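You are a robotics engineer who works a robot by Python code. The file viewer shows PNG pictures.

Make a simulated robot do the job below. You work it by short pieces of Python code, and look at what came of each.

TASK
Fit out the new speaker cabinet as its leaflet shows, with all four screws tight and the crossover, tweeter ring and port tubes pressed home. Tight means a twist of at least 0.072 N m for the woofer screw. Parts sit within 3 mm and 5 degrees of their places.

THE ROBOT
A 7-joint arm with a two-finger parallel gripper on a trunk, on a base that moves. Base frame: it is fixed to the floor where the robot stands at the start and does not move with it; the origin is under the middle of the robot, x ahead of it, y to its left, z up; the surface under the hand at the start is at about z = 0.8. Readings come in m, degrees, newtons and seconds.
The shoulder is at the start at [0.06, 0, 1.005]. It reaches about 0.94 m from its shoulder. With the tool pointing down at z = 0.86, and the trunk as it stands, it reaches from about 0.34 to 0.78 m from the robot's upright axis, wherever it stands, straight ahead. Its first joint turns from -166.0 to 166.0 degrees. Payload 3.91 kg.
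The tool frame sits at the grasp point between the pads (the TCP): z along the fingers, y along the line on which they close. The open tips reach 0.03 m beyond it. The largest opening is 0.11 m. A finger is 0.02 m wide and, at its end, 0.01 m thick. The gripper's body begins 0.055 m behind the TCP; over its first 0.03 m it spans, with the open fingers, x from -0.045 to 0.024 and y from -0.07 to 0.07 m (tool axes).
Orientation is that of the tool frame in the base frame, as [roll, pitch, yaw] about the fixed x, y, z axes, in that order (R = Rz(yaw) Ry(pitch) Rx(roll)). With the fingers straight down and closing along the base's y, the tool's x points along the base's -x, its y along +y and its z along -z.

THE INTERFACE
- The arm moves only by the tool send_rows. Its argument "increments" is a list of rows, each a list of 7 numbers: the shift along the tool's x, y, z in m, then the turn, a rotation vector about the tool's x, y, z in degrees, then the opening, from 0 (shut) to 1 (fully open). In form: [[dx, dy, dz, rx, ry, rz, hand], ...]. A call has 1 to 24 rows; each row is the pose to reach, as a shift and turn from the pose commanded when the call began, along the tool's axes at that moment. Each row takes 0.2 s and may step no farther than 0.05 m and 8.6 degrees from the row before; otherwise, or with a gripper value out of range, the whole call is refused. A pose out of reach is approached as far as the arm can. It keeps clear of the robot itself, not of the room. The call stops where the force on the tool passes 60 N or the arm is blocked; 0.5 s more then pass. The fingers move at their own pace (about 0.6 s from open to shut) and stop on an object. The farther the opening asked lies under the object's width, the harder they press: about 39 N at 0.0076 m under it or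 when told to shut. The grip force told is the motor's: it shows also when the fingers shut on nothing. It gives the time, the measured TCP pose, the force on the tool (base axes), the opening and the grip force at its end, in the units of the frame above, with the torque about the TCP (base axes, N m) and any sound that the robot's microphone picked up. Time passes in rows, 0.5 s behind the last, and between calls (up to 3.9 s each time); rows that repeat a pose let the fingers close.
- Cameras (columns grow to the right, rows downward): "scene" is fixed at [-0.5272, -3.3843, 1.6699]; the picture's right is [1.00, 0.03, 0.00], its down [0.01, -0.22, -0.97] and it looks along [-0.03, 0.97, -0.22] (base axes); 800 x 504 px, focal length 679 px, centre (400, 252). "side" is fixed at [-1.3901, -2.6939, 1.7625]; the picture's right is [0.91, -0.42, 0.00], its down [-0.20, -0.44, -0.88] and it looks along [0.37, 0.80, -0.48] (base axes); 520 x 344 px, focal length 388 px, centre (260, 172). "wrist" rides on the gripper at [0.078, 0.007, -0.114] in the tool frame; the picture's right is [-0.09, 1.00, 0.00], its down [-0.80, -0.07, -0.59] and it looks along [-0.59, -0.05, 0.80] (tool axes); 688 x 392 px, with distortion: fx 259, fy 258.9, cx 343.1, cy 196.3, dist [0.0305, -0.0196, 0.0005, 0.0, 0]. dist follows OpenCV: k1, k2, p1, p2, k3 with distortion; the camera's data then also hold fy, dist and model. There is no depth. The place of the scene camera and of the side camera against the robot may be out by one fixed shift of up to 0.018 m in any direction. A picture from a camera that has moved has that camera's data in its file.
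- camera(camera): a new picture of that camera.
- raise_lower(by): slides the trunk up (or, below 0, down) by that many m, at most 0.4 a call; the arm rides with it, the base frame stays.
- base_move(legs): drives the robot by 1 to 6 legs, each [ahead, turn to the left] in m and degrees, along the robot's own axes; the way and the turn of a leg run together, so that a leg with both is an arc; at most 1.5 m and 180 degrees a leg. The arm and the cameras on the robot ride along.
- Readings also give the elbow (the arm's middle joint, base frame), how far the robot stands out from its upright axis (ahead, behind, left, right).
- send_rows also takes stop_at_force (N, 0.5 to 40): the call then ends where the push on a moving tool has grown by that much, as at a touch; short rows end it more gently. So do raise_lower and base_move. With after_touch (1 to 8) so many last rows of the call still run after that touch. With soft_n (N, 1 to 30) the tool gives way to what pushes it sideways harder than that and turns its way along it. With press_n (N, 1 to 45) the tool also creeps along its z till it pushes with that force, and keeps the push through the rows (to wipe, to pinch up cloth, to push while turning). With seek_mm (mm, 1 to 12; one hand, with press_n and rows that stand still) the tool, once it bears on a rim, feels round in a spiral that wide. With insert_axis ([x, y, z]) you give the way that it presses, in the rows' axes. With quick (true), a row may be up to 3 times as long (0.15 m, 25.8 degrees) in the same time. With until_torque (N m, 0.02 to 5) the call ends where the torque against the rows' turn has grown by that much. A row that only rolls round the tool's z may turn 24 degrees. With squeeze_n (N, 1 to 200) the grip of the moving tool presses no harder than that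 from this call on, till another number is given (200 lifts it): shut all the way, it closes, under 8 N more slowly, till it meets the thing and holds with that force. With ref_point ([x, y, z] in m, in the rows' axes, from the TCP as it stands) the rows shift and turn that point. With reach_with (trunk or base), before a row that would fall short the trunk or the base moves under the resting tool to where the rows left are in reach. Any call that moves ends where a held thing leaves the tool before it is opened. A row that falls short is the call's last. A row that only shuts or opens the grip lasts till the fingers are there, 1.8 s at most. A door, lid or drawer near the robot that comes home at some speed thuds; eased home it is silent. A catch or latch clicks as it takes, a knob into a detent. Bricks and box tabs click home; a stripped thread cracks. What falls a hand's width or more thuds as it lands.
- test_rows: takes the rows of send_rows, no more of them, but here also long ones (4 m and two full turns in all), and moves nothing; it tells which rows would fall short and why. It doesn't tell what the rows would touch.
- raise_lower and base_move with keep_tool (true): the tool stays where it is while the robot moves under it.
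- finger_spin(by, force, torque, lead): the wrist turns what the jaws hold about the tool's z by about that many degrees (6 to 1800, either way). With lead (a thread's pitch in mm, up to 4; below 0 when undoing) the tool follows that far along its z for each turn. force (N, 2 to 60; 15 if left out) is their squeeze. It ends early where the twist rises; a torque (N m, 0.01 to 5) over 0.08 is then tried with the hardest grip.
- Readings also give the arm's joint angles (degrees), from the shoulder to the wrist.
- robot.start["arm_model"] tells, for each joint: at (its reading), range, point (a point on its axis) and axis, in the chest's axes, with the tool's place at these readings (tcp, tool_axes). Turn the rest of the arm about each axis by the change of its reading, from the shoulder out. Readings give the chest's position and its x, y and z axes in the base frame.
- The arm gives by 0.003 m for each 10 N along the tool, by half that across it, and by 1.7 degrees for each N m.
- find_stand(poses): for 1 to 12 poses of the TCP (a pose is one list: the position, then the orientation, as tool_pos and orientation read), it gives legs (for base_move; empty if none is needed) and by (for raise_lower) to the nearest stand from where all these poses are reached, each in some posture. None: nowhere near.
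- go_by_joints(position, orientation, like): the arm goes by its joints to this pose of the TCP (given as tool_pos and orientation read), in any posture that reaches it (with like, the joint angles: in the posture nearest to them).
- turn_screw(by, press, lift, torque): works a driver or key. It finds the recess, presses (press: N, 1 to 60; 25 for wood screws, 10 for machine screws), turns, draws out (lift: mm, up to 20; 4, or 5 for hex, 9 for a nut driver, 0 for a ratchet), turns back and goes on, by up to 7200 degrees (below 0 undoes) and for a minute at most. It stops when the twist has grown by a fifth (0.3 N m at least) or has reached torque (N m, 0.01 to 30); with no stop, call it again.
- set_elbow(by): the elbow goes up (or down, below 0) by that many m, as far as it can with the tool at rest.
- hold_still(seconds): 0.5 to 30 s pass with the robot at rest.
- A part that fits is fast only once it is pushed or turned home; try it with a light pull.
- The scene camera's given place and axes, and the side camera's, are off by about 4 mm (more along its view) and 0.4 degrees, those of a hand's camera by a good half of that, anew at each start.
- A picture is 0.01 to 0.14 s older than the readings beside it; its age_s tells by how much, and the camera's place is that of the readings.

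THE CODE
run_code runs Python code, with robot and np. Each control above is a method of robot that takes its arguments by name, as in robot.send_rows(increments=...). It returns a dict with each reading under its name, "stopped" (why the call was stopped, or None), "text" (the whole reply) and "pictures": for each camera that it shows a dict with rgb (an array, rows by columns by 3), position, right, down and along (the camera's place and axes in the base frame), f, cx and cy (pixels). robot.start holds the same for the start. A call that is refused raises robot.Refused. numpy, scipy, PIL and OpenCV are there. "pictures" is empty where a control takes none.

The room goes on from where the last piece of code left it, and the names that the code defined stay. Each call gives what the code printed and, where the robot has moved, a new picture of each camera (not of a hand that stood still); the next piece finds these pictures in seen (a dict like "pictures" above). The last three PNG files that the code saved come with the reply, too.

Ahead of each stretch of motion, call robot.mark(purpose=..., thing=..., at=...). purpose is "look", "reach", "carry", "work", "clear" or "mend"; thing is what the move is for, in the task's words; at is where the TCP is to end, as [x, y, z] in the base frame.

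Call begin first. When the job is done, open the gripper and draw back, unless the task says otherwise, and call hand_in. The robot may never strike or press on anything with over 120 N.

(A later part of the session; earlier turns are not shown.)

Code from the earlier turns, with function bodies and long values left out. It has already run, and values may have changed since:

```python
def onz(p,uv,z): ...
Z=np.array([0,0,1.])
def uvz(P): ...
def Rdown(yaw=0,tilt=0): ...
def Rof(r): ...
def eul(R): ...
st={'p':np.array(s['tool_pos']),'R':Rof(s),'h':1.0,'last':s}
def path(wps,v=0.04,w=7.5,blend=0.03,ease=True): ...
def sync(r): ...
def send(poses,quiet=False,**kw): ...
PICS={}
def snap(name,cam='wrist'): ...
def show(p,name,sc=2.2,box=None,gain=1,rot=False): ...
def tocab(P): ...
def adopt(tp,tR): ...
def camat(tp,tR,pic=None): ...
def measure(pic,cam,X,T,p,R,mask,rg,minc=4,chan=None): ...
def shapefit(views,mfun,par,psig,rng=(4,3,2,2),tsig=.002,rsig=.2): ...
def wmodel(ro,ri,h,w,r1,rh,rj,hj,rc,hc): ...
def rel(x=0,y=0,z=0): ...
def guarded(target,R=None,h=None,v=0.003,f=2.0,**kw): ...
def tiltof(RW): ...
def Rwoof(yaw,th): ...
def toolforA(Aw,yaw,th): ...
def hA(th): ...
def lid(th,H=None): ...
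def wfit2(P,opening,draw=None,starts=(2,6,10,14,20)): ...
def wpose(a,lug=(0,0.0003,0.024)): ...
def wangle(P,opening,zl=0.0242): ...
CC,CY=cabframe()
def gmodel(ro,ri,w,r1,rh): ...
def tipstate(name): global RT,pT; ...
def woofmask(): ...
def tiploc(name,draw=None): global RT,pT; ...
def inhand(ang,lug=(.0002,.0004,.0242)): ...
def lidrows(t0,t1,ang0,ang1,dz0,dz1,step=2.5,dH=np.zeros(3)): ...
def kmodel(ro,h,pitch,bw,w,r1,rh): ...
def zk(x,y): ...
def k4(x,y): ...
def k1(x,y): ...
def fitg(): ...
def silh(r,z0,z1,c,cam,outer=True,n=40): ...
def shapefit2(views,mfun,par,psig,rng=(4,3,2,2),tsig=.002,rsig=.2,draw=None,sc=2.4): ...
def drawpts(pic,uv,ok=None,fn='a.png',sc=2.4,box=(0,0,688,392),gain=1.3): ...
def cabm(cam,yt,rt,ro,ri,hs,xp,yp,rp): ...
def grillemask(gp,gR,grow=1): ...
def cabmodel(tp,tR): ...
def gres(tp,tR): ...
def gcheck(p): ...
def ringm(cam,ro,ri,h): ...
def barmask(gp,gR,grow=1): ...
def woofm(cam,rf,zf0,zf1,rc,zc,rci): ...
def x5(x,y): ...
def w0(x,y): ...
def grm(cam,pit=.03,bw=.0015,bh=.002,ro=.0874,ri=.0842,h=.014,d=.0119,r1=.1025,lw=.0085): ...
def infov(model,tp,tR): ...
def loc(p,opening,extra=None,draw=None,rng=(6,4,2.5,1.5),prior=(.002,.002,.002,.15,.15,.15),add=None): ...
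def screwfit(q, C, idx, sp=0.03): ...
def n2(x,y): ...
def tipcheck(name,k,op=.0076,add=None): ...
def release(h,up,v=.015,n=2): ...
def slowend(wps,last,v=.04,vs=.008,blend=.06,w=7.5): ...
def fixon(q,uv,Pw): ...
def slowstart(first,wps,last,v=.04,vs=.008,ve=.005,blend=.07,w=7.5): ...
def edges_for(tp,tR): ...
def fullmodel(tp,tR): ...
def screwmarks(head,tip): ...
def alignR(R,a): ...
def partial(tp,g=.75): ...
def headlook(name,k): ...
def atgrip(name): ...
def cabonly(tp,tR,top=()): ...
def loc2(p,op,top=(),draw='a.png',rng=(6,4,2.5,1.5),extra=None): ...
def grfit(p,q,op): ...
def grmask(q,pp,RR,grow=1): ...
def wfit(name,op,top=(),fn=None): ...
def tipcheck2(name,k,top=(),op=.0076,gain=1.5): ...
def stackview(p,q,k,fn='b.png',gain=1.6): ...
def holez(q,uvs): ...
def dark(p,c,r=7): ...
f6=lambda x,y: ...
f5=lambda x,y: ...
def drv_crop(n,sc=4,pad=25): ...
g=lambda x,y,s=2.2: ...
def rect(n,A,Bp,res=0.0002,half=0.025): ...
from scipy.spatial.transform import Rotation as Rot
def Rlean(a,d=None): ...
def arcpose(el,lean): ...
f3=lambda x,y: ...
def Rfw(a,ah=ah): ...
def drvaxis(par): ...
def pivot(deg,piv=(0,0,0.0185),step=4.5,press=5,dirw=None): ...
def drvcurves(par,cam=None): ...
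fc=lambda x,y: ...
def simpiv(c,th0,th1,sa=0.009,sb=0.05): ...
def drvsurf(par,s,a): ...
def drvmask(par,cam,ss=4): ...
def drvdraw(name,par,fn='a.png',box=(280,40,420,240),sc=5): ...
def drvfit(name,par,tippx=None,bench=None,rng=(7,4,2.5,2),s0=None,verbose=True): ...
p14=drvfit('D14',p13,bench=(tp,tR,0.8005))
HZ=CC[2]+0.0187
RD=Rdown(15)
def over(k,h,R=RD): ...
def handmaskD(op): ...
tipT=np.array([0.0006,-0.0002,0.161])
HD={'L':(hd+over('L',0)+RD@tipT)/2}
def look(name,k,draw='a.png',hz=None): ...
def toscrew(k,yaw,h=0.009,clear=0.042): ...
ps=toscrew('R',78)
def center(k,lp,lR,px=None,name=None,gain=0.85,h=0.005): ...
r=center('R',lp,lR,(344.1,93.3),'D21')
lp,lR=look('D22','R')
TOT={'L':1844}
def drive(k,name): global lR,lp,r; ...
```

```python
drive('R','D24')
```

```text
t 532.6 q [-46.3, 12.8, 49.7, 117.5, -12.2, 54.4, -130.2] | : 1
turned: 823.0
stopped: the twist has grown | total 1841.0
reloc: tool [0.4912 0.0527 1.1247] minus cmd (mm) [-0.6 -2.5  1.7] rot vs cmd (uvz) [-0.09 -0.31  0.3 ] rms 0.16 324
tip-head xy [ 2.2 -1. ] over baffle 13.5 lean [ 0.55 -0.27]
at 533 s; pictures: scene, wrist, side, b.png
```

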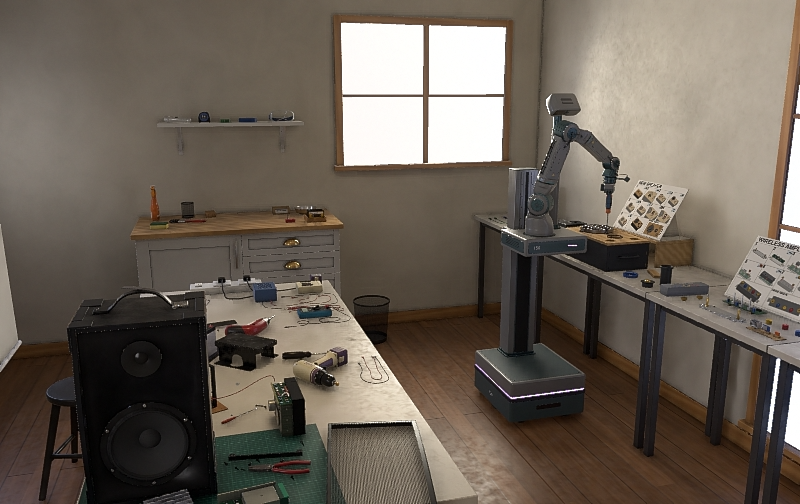

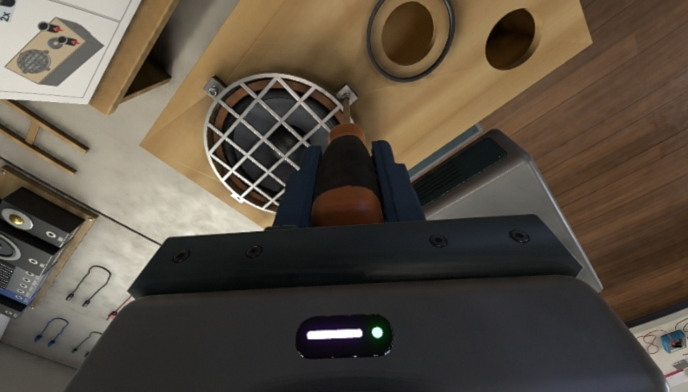

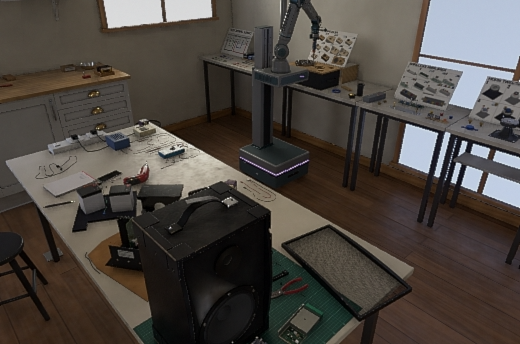

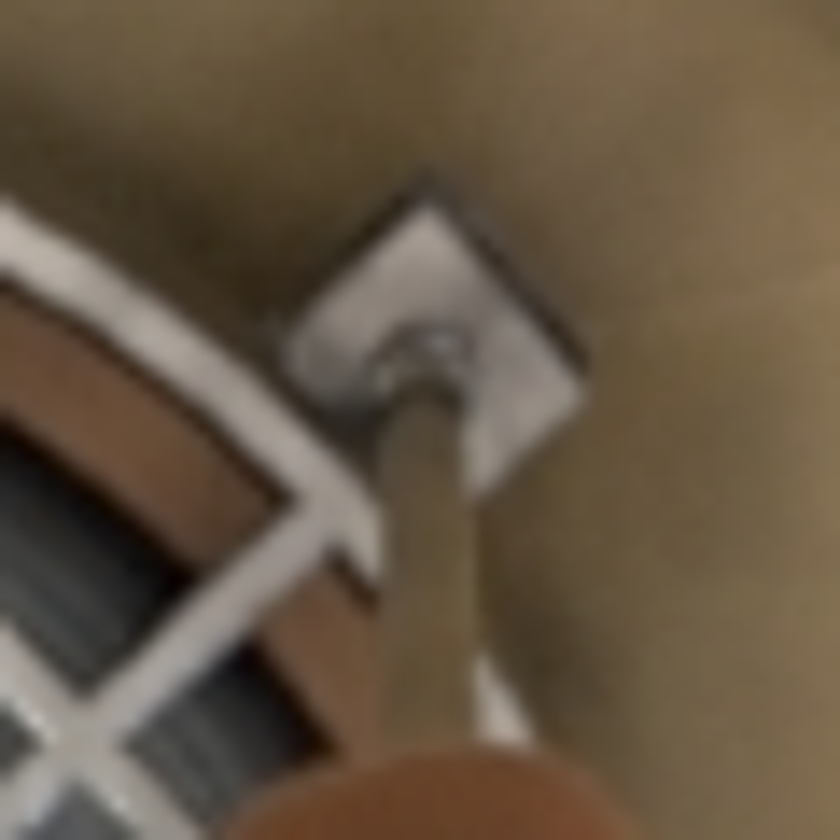

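```python
adopt(lp,lR); st['h']=0.0
y0=(eul(st['R'])[2]-eul(Rdown(0))[2]+180)%360-180; print(y0)
ps=toscrew('N',y0); print(len(ps))
robot.mark(purpose='reach',thing='woofer screw (near)',at=[float(x) for x in ps[-1][0]])
r=send(ps)
lp,lR=look('D25','N')
p25=drvfit('D25',p14,s0=p14[2])
```

```text
143.49825990996192
10
t 535.5 uvz [0.3965 0.1493 1.1397] ori [179.9, 0.1, -19.5] F(uvz) [ 0.7 -0.8 -1.4] T(uvz) [ 0.01  0.02 -0.02] open 0.0288 ff 37.9 q [-55.2, -5.5, 50.0, 128.8, 5.3, 55.0, -130.5] | stop: None
   > joints allow a turn about the tool's z of: [50.0, -40.0]
   > stops so far: 1
reloc: tool [0.3951 0.1482 1.1402] minus cmd (mm) [-0.9  1.6  1.3] rot vs cmd (uvz) [-0.24 -0.04 -0.17] rms 0.16 167
tip [0.3958 0.1473 0.9792] tip-head mm [-0.8  0.9 10.3] lean [ 0.04 -0.24]
D25 x0 1.6 mm th -0.55 s0 60.9 y0 0.1 ps -0.02 roll -5.4 n 76 rms 0.80 tip [0.0002 0.     0.1611] rear [ 0.0022  0.0001 -0.0429]
at 535 s; pictures: scene, wrist, side, a.png
```

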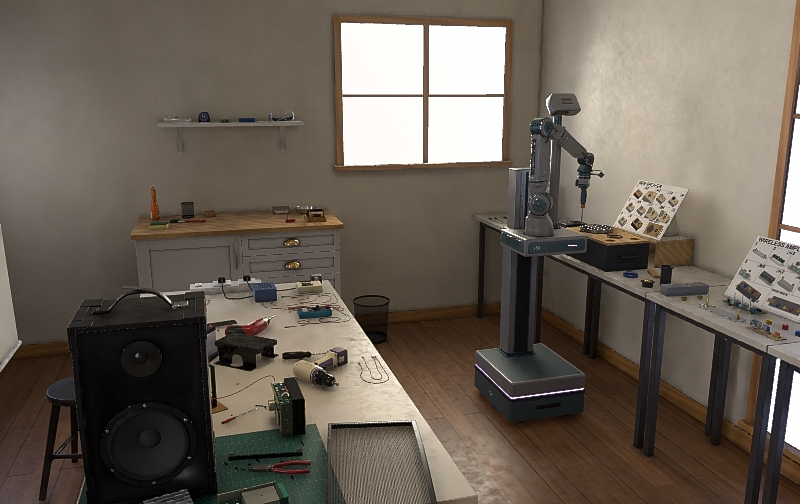

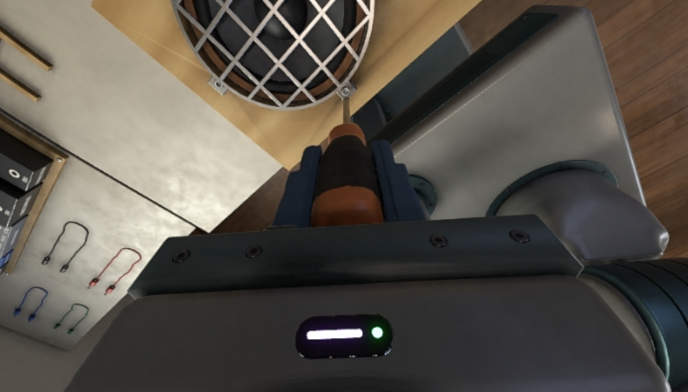

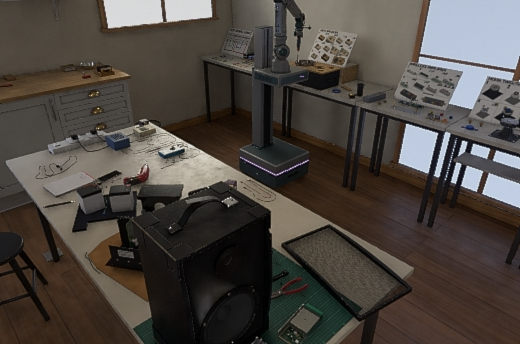

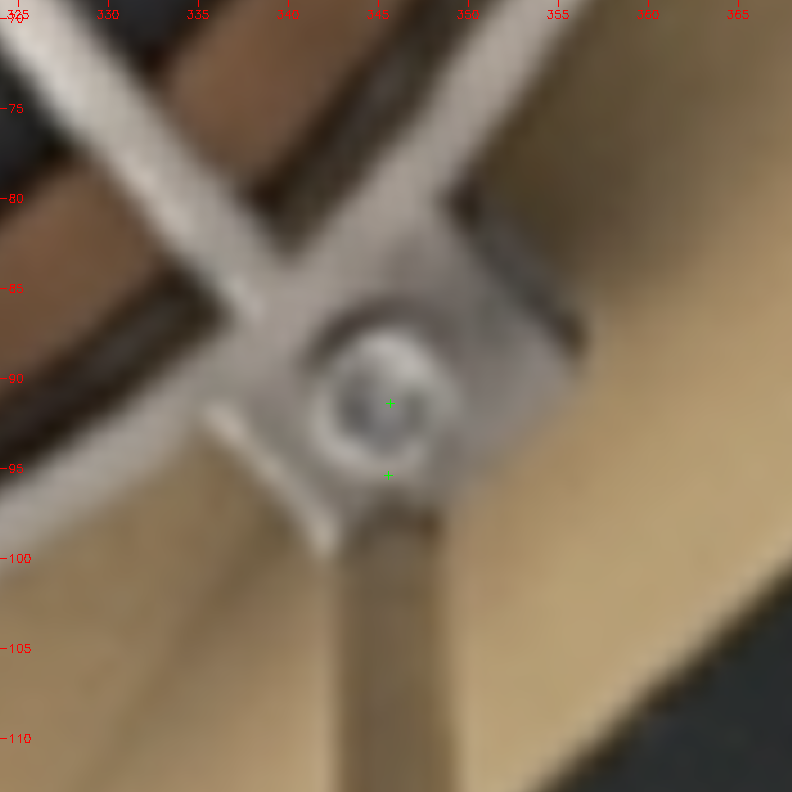

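```python
tipT=np.array([0.0003,-0.0001,0.161])
r=center('N',lp,lR,(345.2,91.5),'D25',h=0.0055)
lp,lR=look('D26','N')
t=robot.test_rows(increments=[[0,0,0.006,0,0,a,0] for a in range(30,300,30)]); print(t['text'])
```

```text
move mm [ 1.  -0.6 -4.8]
t 536.3 uvz [0.3961 0.1492 1.1347] ori [180.0, 0.1, -19.5] F(uvz) [ 0.1  0.4 -1.3] T(uvz) [0.01 0.01 0.  ] open 0.0288 ff 37.1 q [-55.2, -4.9, 50.3, 129.3, 4.8, 54.0, -130.0] | stop: None
   > joints allow a turn about the tool's z of: [100.0, -40.0]
   > stops so far: 1
reloc: tool [0.3953 0.1478 1.1356] minus cmd (mm) [-0.8  0.3  0.2] rot vs cmd (uvz) [-0.01 -0.07 -0.01] rms 0.16 168
tip [0.3959 0.147  0.9746] tip-head mm [-0.8  0.4  5.7] lean [ 0.11 -0.25]
every row is in reach
at 536 s; pictures: scene, wrist, side, a.png
```

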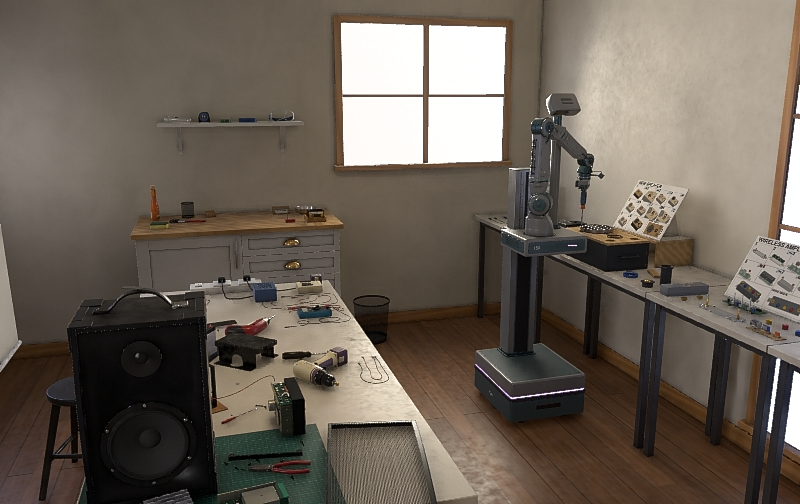

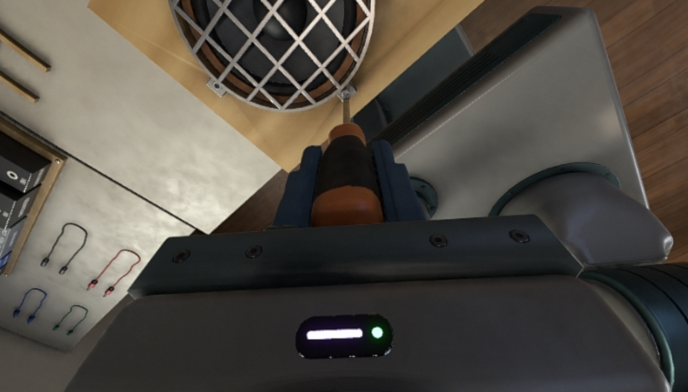

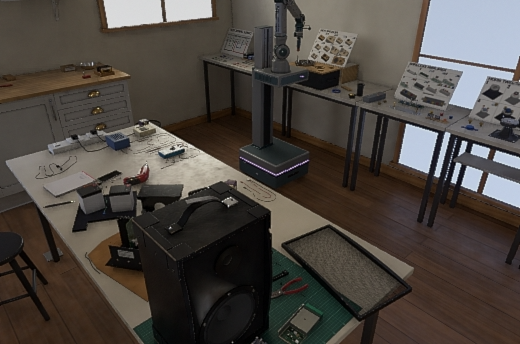

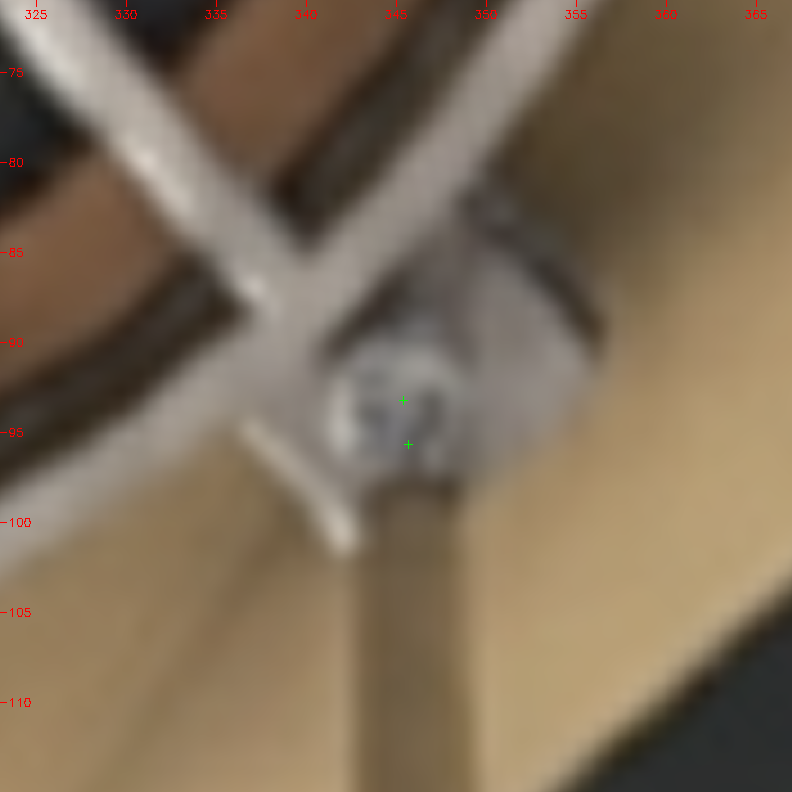

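```python
drive('N','D27')
```

```text
t 590.1 q [-52.5, -4.5, 52.6, 129.5, 5.1, 53.7, 56.6] | : 1
turned: 413.0 | total 413.0
reloc: tool [0.3962 0.1466 1.133 ] minus cmd (mm) [-0.2 -0.9  2.9] rot vs cmd (uvz) [-0.04  0.14 -0.02] rms 0.26 255
tip-head xy [-2.7  1.3] over baffle 21.8 lean [-0.65  0.44]
at 590 s; pictures: scene, wrist, side, b.png
```

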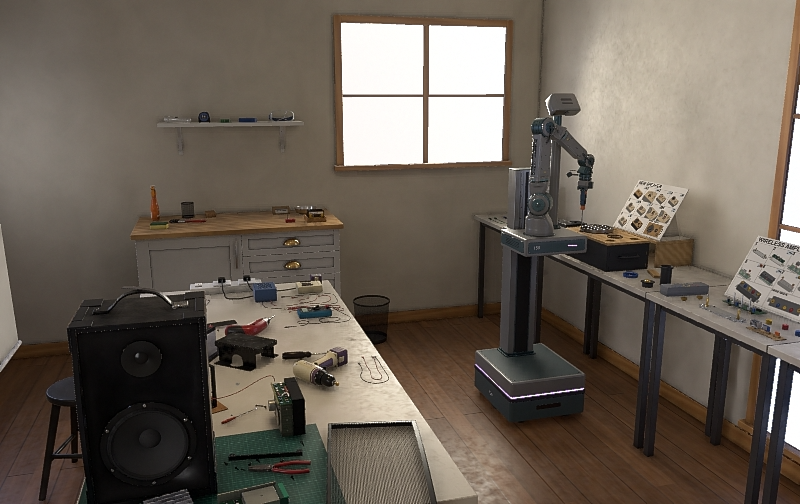

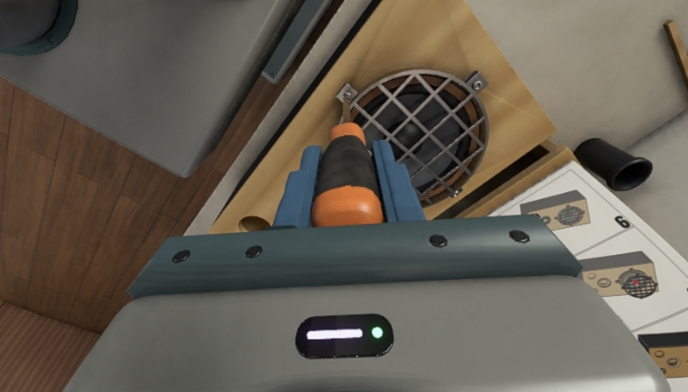

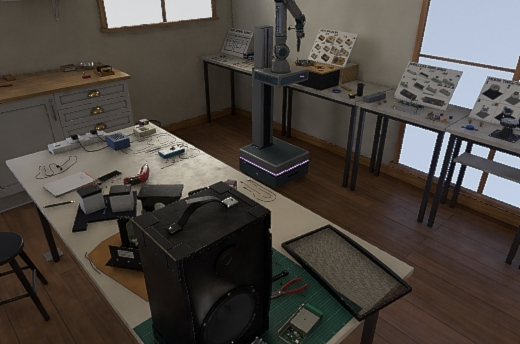

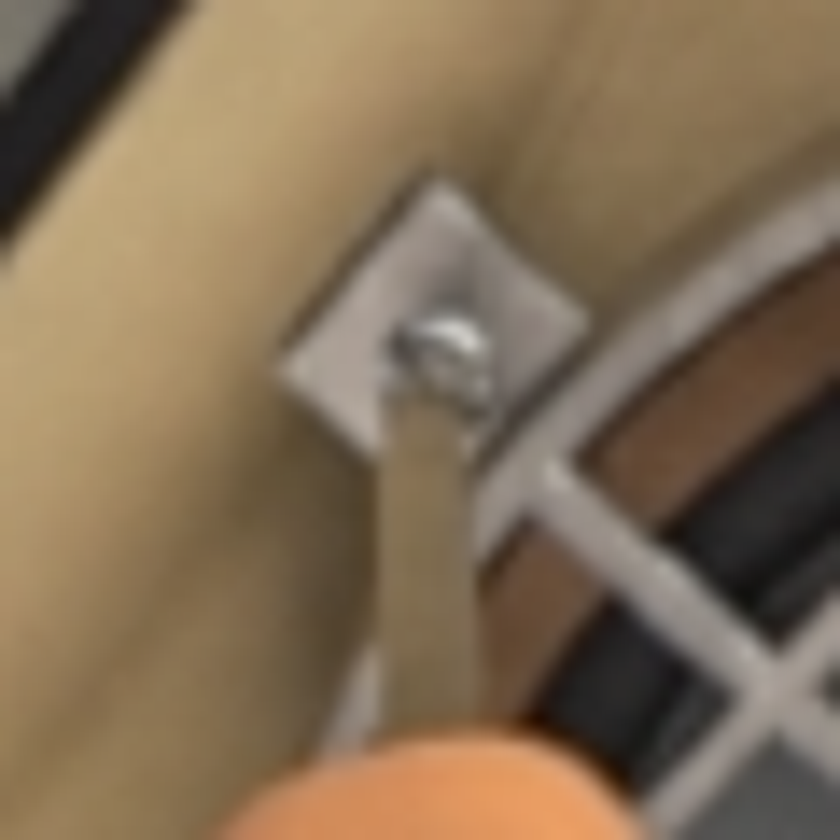

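```python
drive('N','D28')
```

```text
t 637.0 q [-60.7, -3.7, 45.3, 129.7, 3.7, 53.2, 38.2] | : 1
turned: 823.0 | total 1236.0
reloc: tool [0.3956 0.1471 1.1313] minus cmd (mm) [-0.7 -2.   0.7] rot vs cmd (uvz) [ 0.03  0.09 -0.06] rms 0.19 255
tip-head xy [-2.9  1.4] over baffle 20.1 lean [-0.5   0.32]
at 637 s; pictures: scene, wrist, side, b.png
```

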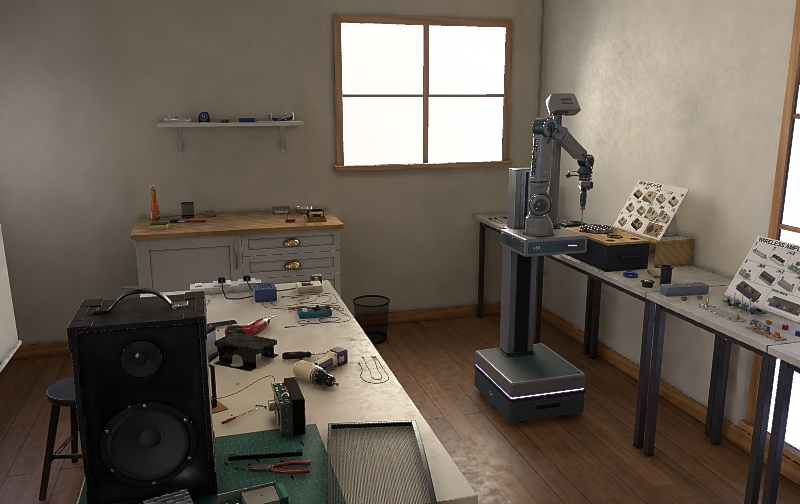

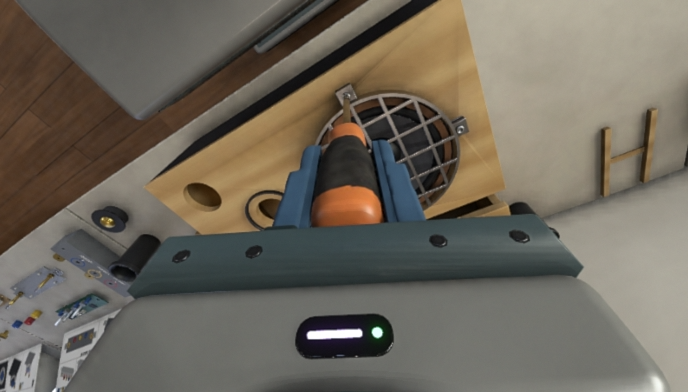

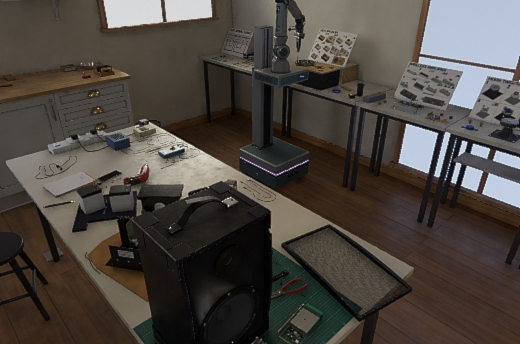

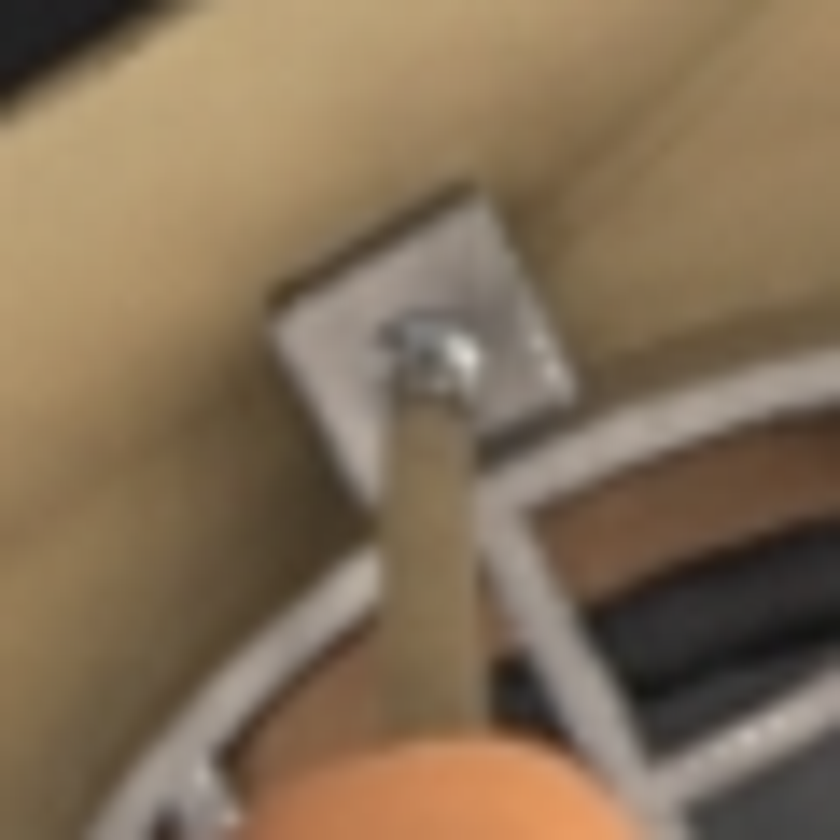

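```python
drive('N','D29')
```

```text
t 680.1 q [-63.9, -2.0, 43.1, 129.8, 1.4, 52.4, -14.4] | : 1
turned: 516.0
stopped: the twist has grown | total 1752.0
reloc: tool [0.3983 0.1475 1.1249] minus cmd (mm) [ 0.9 -1.5  1.6] rot vs cmd (uvz) [-0.11  0.5   0.05] rms 0.16 322
tip-head xy [-1.6 -1. ] over baffle 13.7 lean [-1.05 -0.56]
at 680 s; pictures: scene, wrist, side, b.png
```

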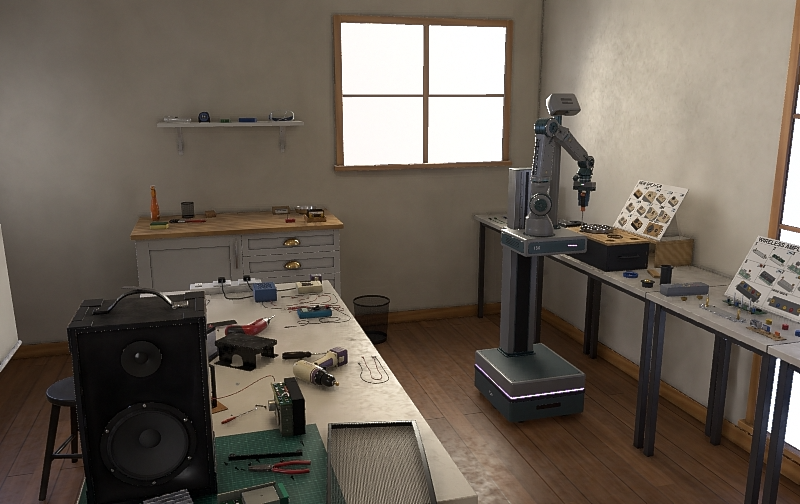

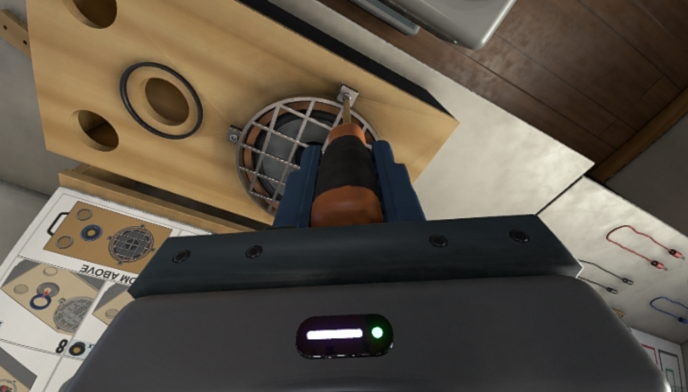

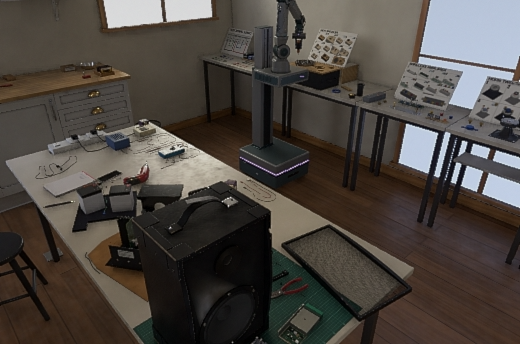

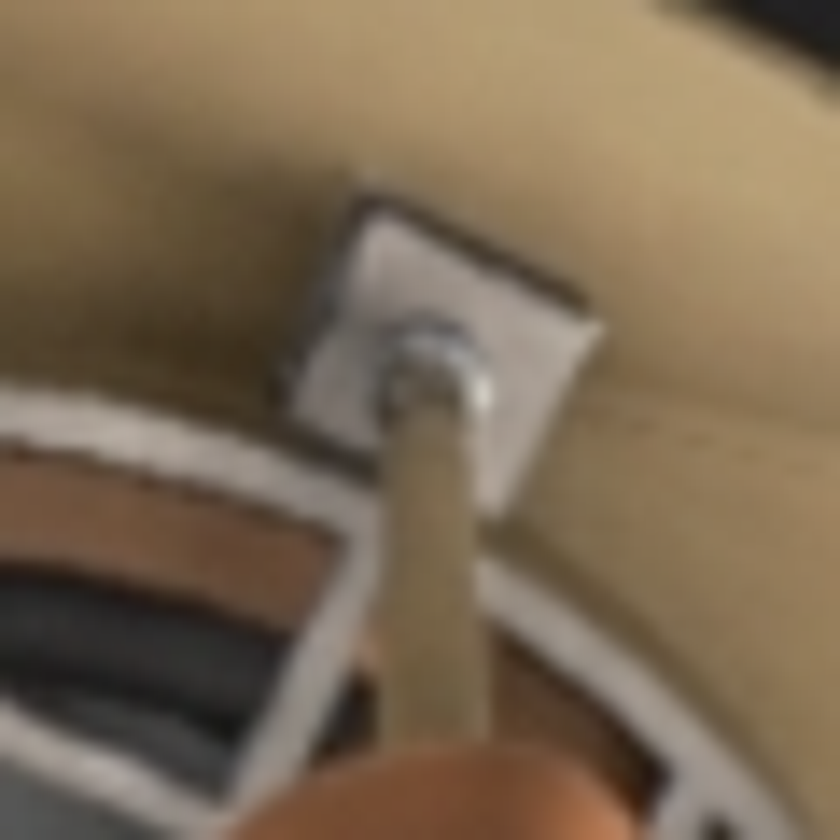

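```python
print(r['text'])
R0=Rof(r)
robot.mark(purpose='work',thing='woofer screw (near)',at=[float(x) for x in r['tool_pos']])
rows=[[0,0,0,0,0,0,0]]*3+[[0,0,0,0,0,2.5*i,0] for i in range(1,22)]
r=robot.send_rows(increments=rows,press_n=10,until_torque=0.11,ref_point=[0.0003,0,0.161]); print(r['text']); sync(r); st['h']=0.0
print('turned',np.degrees(Rot.from_matrix(R0.T@Rof(r)).as_rotvec()))
snap('D30'); show(PICS['D30'],'b.png',sc=14,box=(316,70,376,130),gain=1.3)
```

```text
time_s: 680.1
tool_pos: [0.3351, 0.2604, 1.1233]
orientation: [-179.9, -0.7, -131.5]
force: [-0.3, -0.2, 0.7]
torque: [0.0, -0.06, 0.0]
opening: 0.0288
finger_force: 37.2
joint angles: [-63.9, -2.0, 43.1, 129.8, 1.4, 52.4, -14.4]
elbow: [0.0936, 0.0988, 1.5173]
trunk travel left (down, up): [-0.58, 0.03]
robot x, y, heading: [0.0516, 0.1299, -72.1]
stands out: [0.252, 0.25, 0.364, 0.258]
chest position: [0.0544, 0.1291, 1.1343]
chest axes: [[0.3086, -0.9512, 0.0], [0.9512, 0.3086, 0.0], [0.0, 0.0, 1.0]]
stops so far: 1
turned: 516.0
stopped: the twist has grown
time_s: 682.1
tool_pos: [0.3365, 0.2614, 1.1218]
orientation: [-179.8, -1.1, -139.2]
force: [0.4, 0.5, 0.3]
torque: [-0.01, 0.04, 0.01]
opening: 0.0288
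finger_force: 37.8
joint angles: [-63.7, -1.7, 43.5, 129.6, 1.1, 52.7, -6.4]
elbow: [0.0948, 0.0943, 1.5144]
joints allow a turn about the tool's z of: [180.0, -160.0]
trunk travel left (down, up): [-0.58, 0.03]
robot x, y, heading: [0.0516, 0.1299, -72.1]
stands out: [0.252, 0.25, 0.366, 0.258]
chest position: [0.0544, 0.1291, 1.1343]
chest axes: [[0.3086, -0.9512, 0.0], [0.9512, 0.3086, -0.0001], [0.0001, 0.0, 1.0]]
stops so far: 1
stopped in row 8: the torque grew by the amount asked; the commanded pose is now the measured one
turned [-0.0211  0.4196  7.698 ]
at 682 s; pictures: scene, wrist, side, b.png
```

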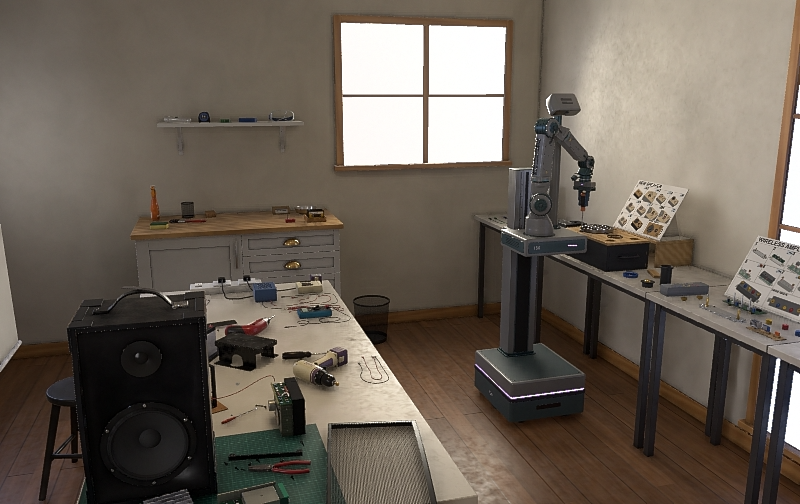

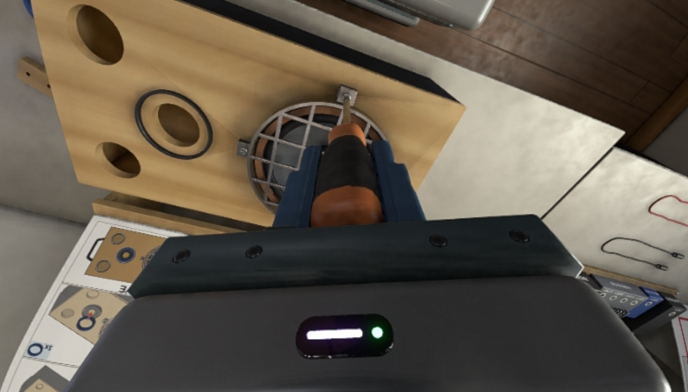

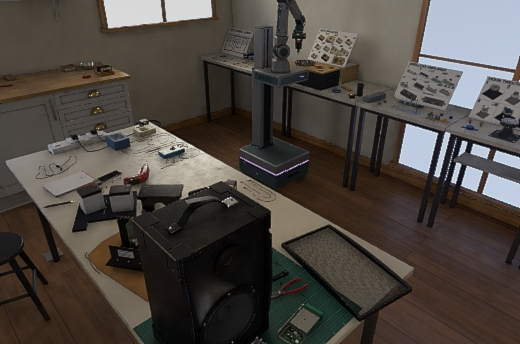

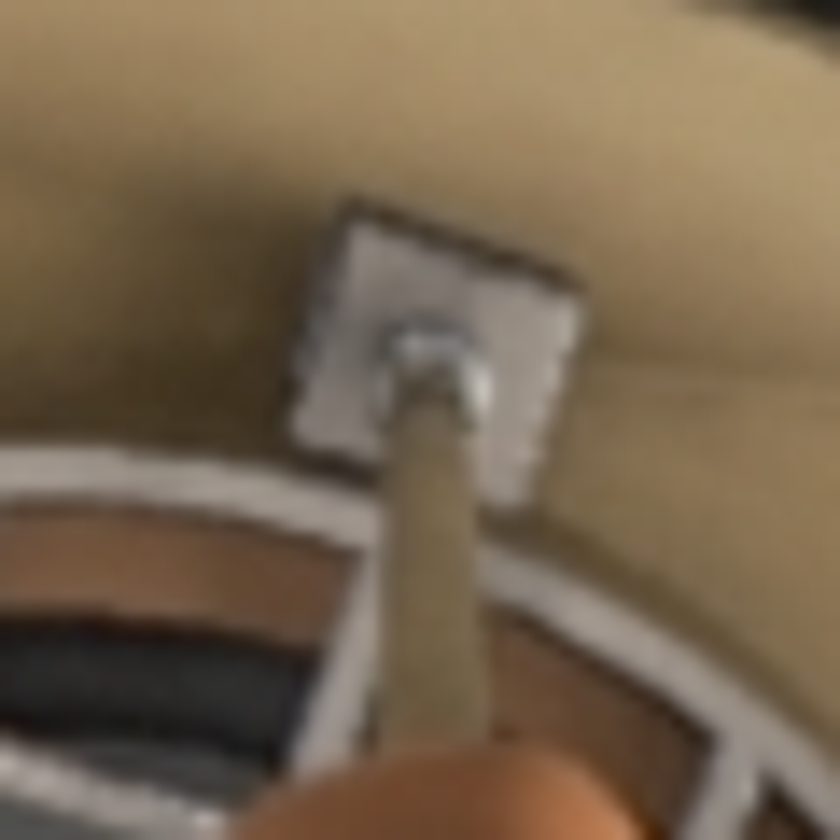

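```python
lp,lR=loc(PICS['D30'],0.0288,draw=None); adopt(lp,lR); st['h']=0.0
ps=toscrew('F',80); print(len(ps))
robot.mark(purpose='reach',thing='woofer screw (far)',at=[float(x) for x in ps[-1][0]])
r=send(ps)
lp,lR=look('D31','F')
p31=drvfit('D31',p14,s0=p14[2])
```

```text
reloc: tool [0.3985 0.148  1.1244] minus cmd (mm) [-0.5 -1.5  2.6] rot vs cmd (uvz) [-0.07  0.26  0.15] rms 0.17 347
18
t 686.0 uvz [0.5843 0.1525 1.1391] ori [-179.6, -0.8, -34.2] F(uvz) [ 0.4 -0.4 -0.8] T(uvz) [0.01 0.02 0.02] open 0.0288 ff 37.8 q [-64.7, 29.1, 50.4, 96.4, -25.0, 65.5, -95.9] | stop: None
   > joints allow a turn about the tool's z of: [290.0, -100.0]
   > stops so far: 1
reloc: tool [0.5827 0.15   1.1417] minus cmd (mm) [-0.1  0.3  2.8] rot vs cmd (uvz) [ 0.11 -0.67  0.23] rms 0.2 254
tip [0.5863 0.1488 0.9808] tip-head mm [ 1.7  0.6 11.9] lean [ 1.18 -0.37]
D31 x0 1.5 mm th -0.62 s0 60.9 y0 0.1 ps 0.38 roll -8.5 n 74 rms 0.76 tip [-0.      0.001   0.1611] rear [ 0.0022 -0.0003 -0.0429]
at 686 s; pictures: scene, wrist, side, a.png
```

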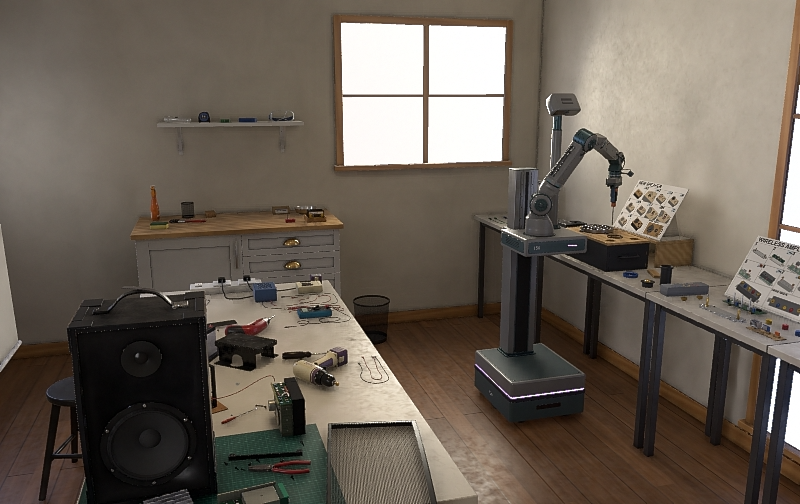

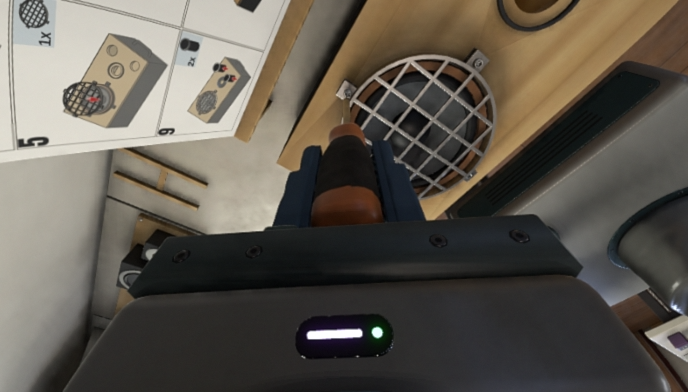

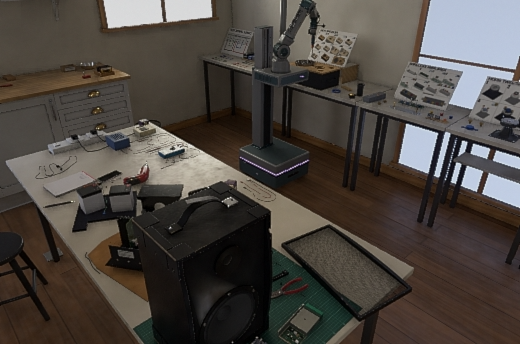

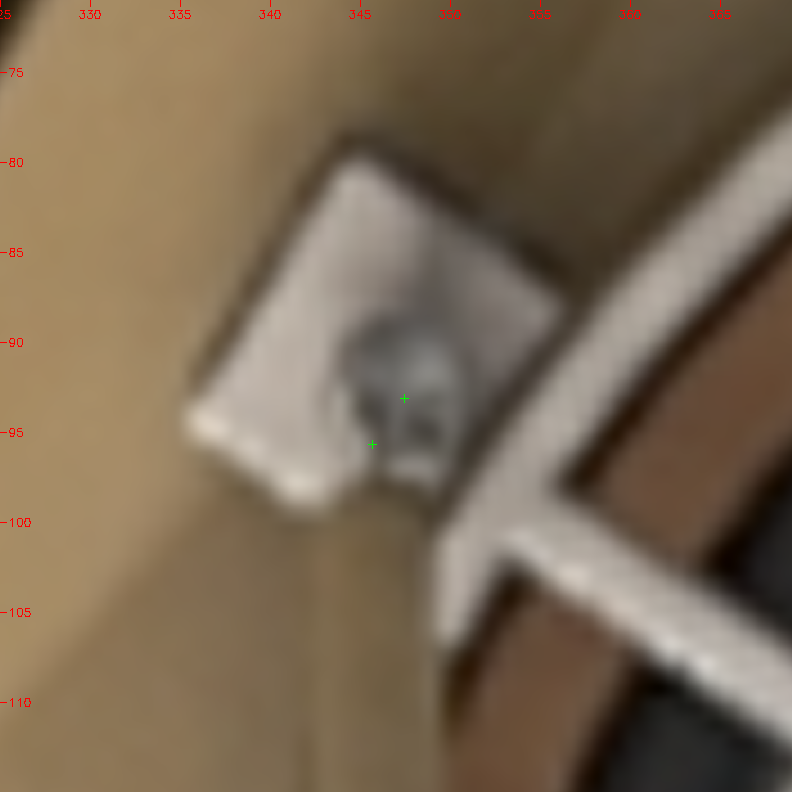

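```python
import types, builtins
def gl(f):
    out=set()
    import dis
    def walk(c):
        for ins in dis.get_instructions(c):
            if ins.opname=='LOAD_GLOBAL': out.add(ins.argval)
        for k in c.co_consts:
            if isinstance(k,types.CodeType): walk(k)
    walk(f.__code__); return sorted(n for n in out if n in globals() and not callable(globals()[n]) and not isinstance(globals()[n],types.ModuleType))
for n in ['B','uvz','Rdown','eul','Rof','alignR','sync','adopt','partial','rel','path','send','go','slowend','slowstart','guarded','grip','release','test','torows','brief','snap','show','zoom','cal','cc','camat','proj','ray','onz','tri','circ','silh','edgefit','shapefit2','measure','handmask','loc','loc2','goalfor','tocab','ortho']:
    print(n,gl(globals()[n]))
R0=np.diag([-1.,1,-1]); print(eul(Rdown(0)),eul(Rdown(15)),eul(RD))
```

```text
B ['U', 'V', 'Z']
uvz ['U', 'V']
Rdown ['R0', 'TH']
eul []
Rof []
alignR []
sync ['st']
adopt ['st']
partial ['st']
rel ['st']
path ['st']
send ['robot', 'st']
go []
slowend ['st']
slowstart ['st']
guarded ['st']
grip ['st']
release ['Z', 'st']
test ['robot']
torows ['st']
brief []
snap ['PICS', 'robot', 'st']
show []
zoom []
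cal ['CAL', 'NR', 'NT']
cc ['PICS']
camat ['CAL', 'NR', 'NT']
proj []
ray []
onz []
tri []
circ []
silh []
edgefit []
shapefit2 []
measure []
handmask []
loc []
loc2 []
goalfor []
tocab ['CC', 'Rc']
ortho ['U', 'V']
[-180.     0.  -162.7] [-180.     0.  -147.7] [-180.     0.  -147.7]
at 686 s; pictures: none, as the robot has not moved
```

```python
tipT=np.array([0.0002,0.0002,0.161])
hs=onz(camat(lp,lR,PICS['D31']),np.array([347.4,94.0]),HZ); HD['F']=0.5*hs+0.5*(over('F',0)+RD@tipT); print(uvz(hs),uvz(HD['F']))
adopt(lp,lR); st['h']=0.0
Rn=Rdown(128.5); Rn=Rot.from_rotvec(0.85*Rot.from_matrix(Rn@lR.T).as_rotvec()).as_matrix()@lR
T0=lp+lR@tipT; T1=HD['F']*[1,1,0]+Z*(HZ+0.0055); T1[:2]=T0[:2]+0.85*(T1-T0)[:2]
r=send(path([(T1-Rn@tipT,Rn,0.0)],v=0.003))
lp,lR=look('D32','F')
```

```text
[0.5841 0.1489 0.9689] [0.5843 0.1486 0.9689]
t 686.9 uvz [0.5846 0.1506 1.1326] ori [179.8, -0.1, -34.3] F(uvz) [ 0.8  0.5 -0.8] T(uvz) [-0.01 -0.04  0.01] open 0.0288 ff 37.6 q [-65.0, 30.0, 50.1, 96.4, -25.1, 65.5, -95.8] | stop: None
   > joints allow a turn about the tool's z of: [290.0, -100.0]
   > stops so far: 1
reloc: tool [0.5833 0.1506 1.1353] minus cmd (mm) [-0.8  1.6 -0.1] rot vs cmd (uvz) [-0.22 -0.22  0.19] rms 0.21 251
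tip [0.5843 0.1496 0.9743] tip-head mm [0.  1.  5.4] lean [ 0.39 -0.28]
at 687 s; pictures: scene, wrist, side, a.png
```

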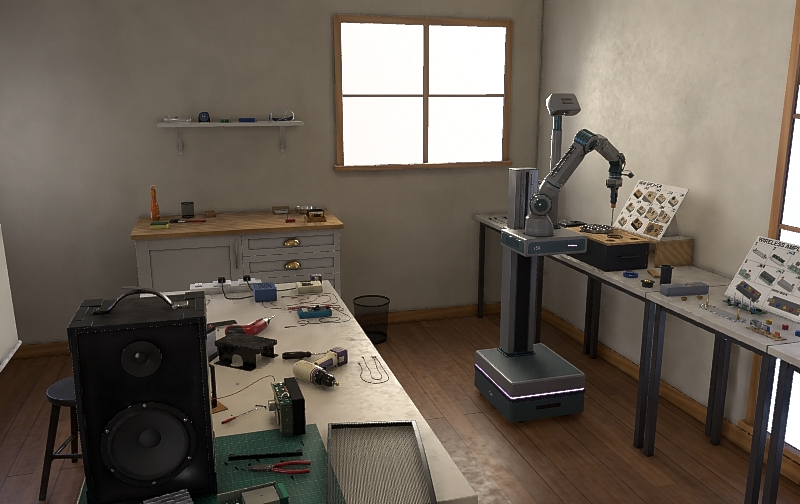

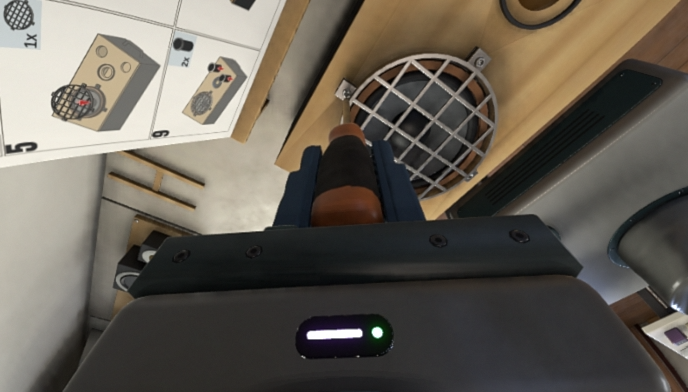

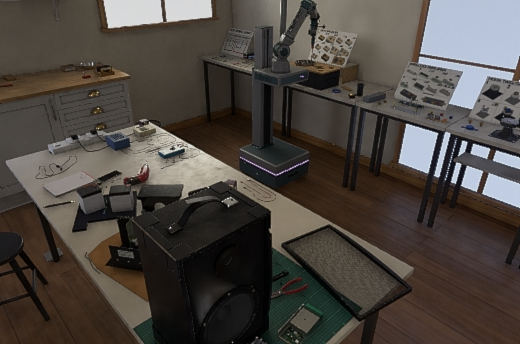

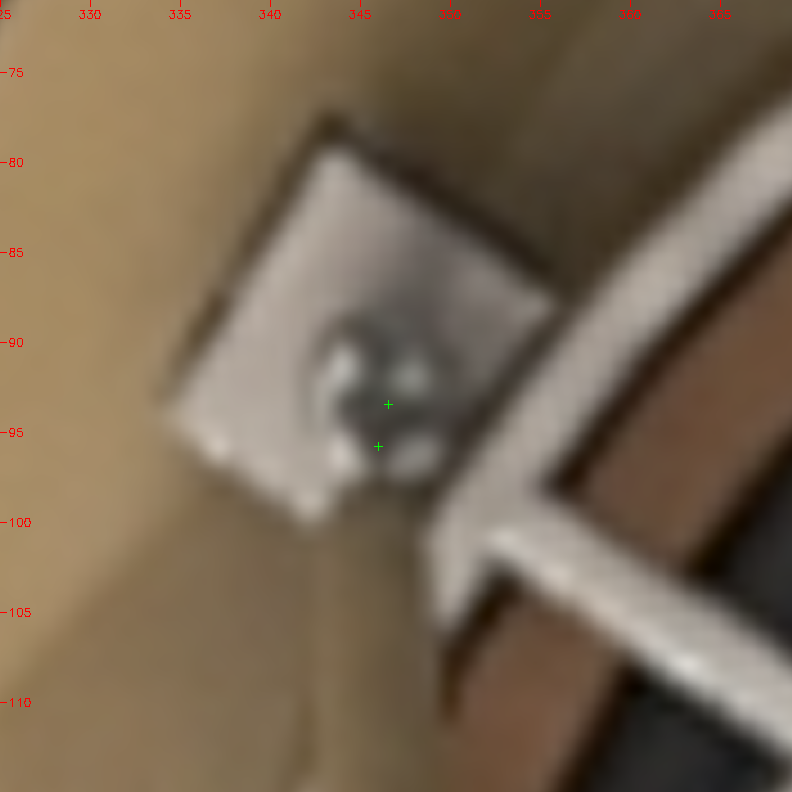

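```python
drive('F','D33')
```

```text
t 747.4 q [-98.7, 22.5, 3.1, 96.4, -0.9, 61.1, 132.5] | : 1
turned: 1078.0 | total 1078.0
reloc: tool [0.5848 0.1496 1.1309] minus cmd (mm) [ 0.7 -1.6  1.1] rot vs cmd (uvz) [-0.13 -0.13  0.34] rms 0.24 260
tip-head xy [0.8 1.9] over baffle 19.7 lean [0.02 0.27]
at 747 s; pictures: scene, wrist, side, b.png
```

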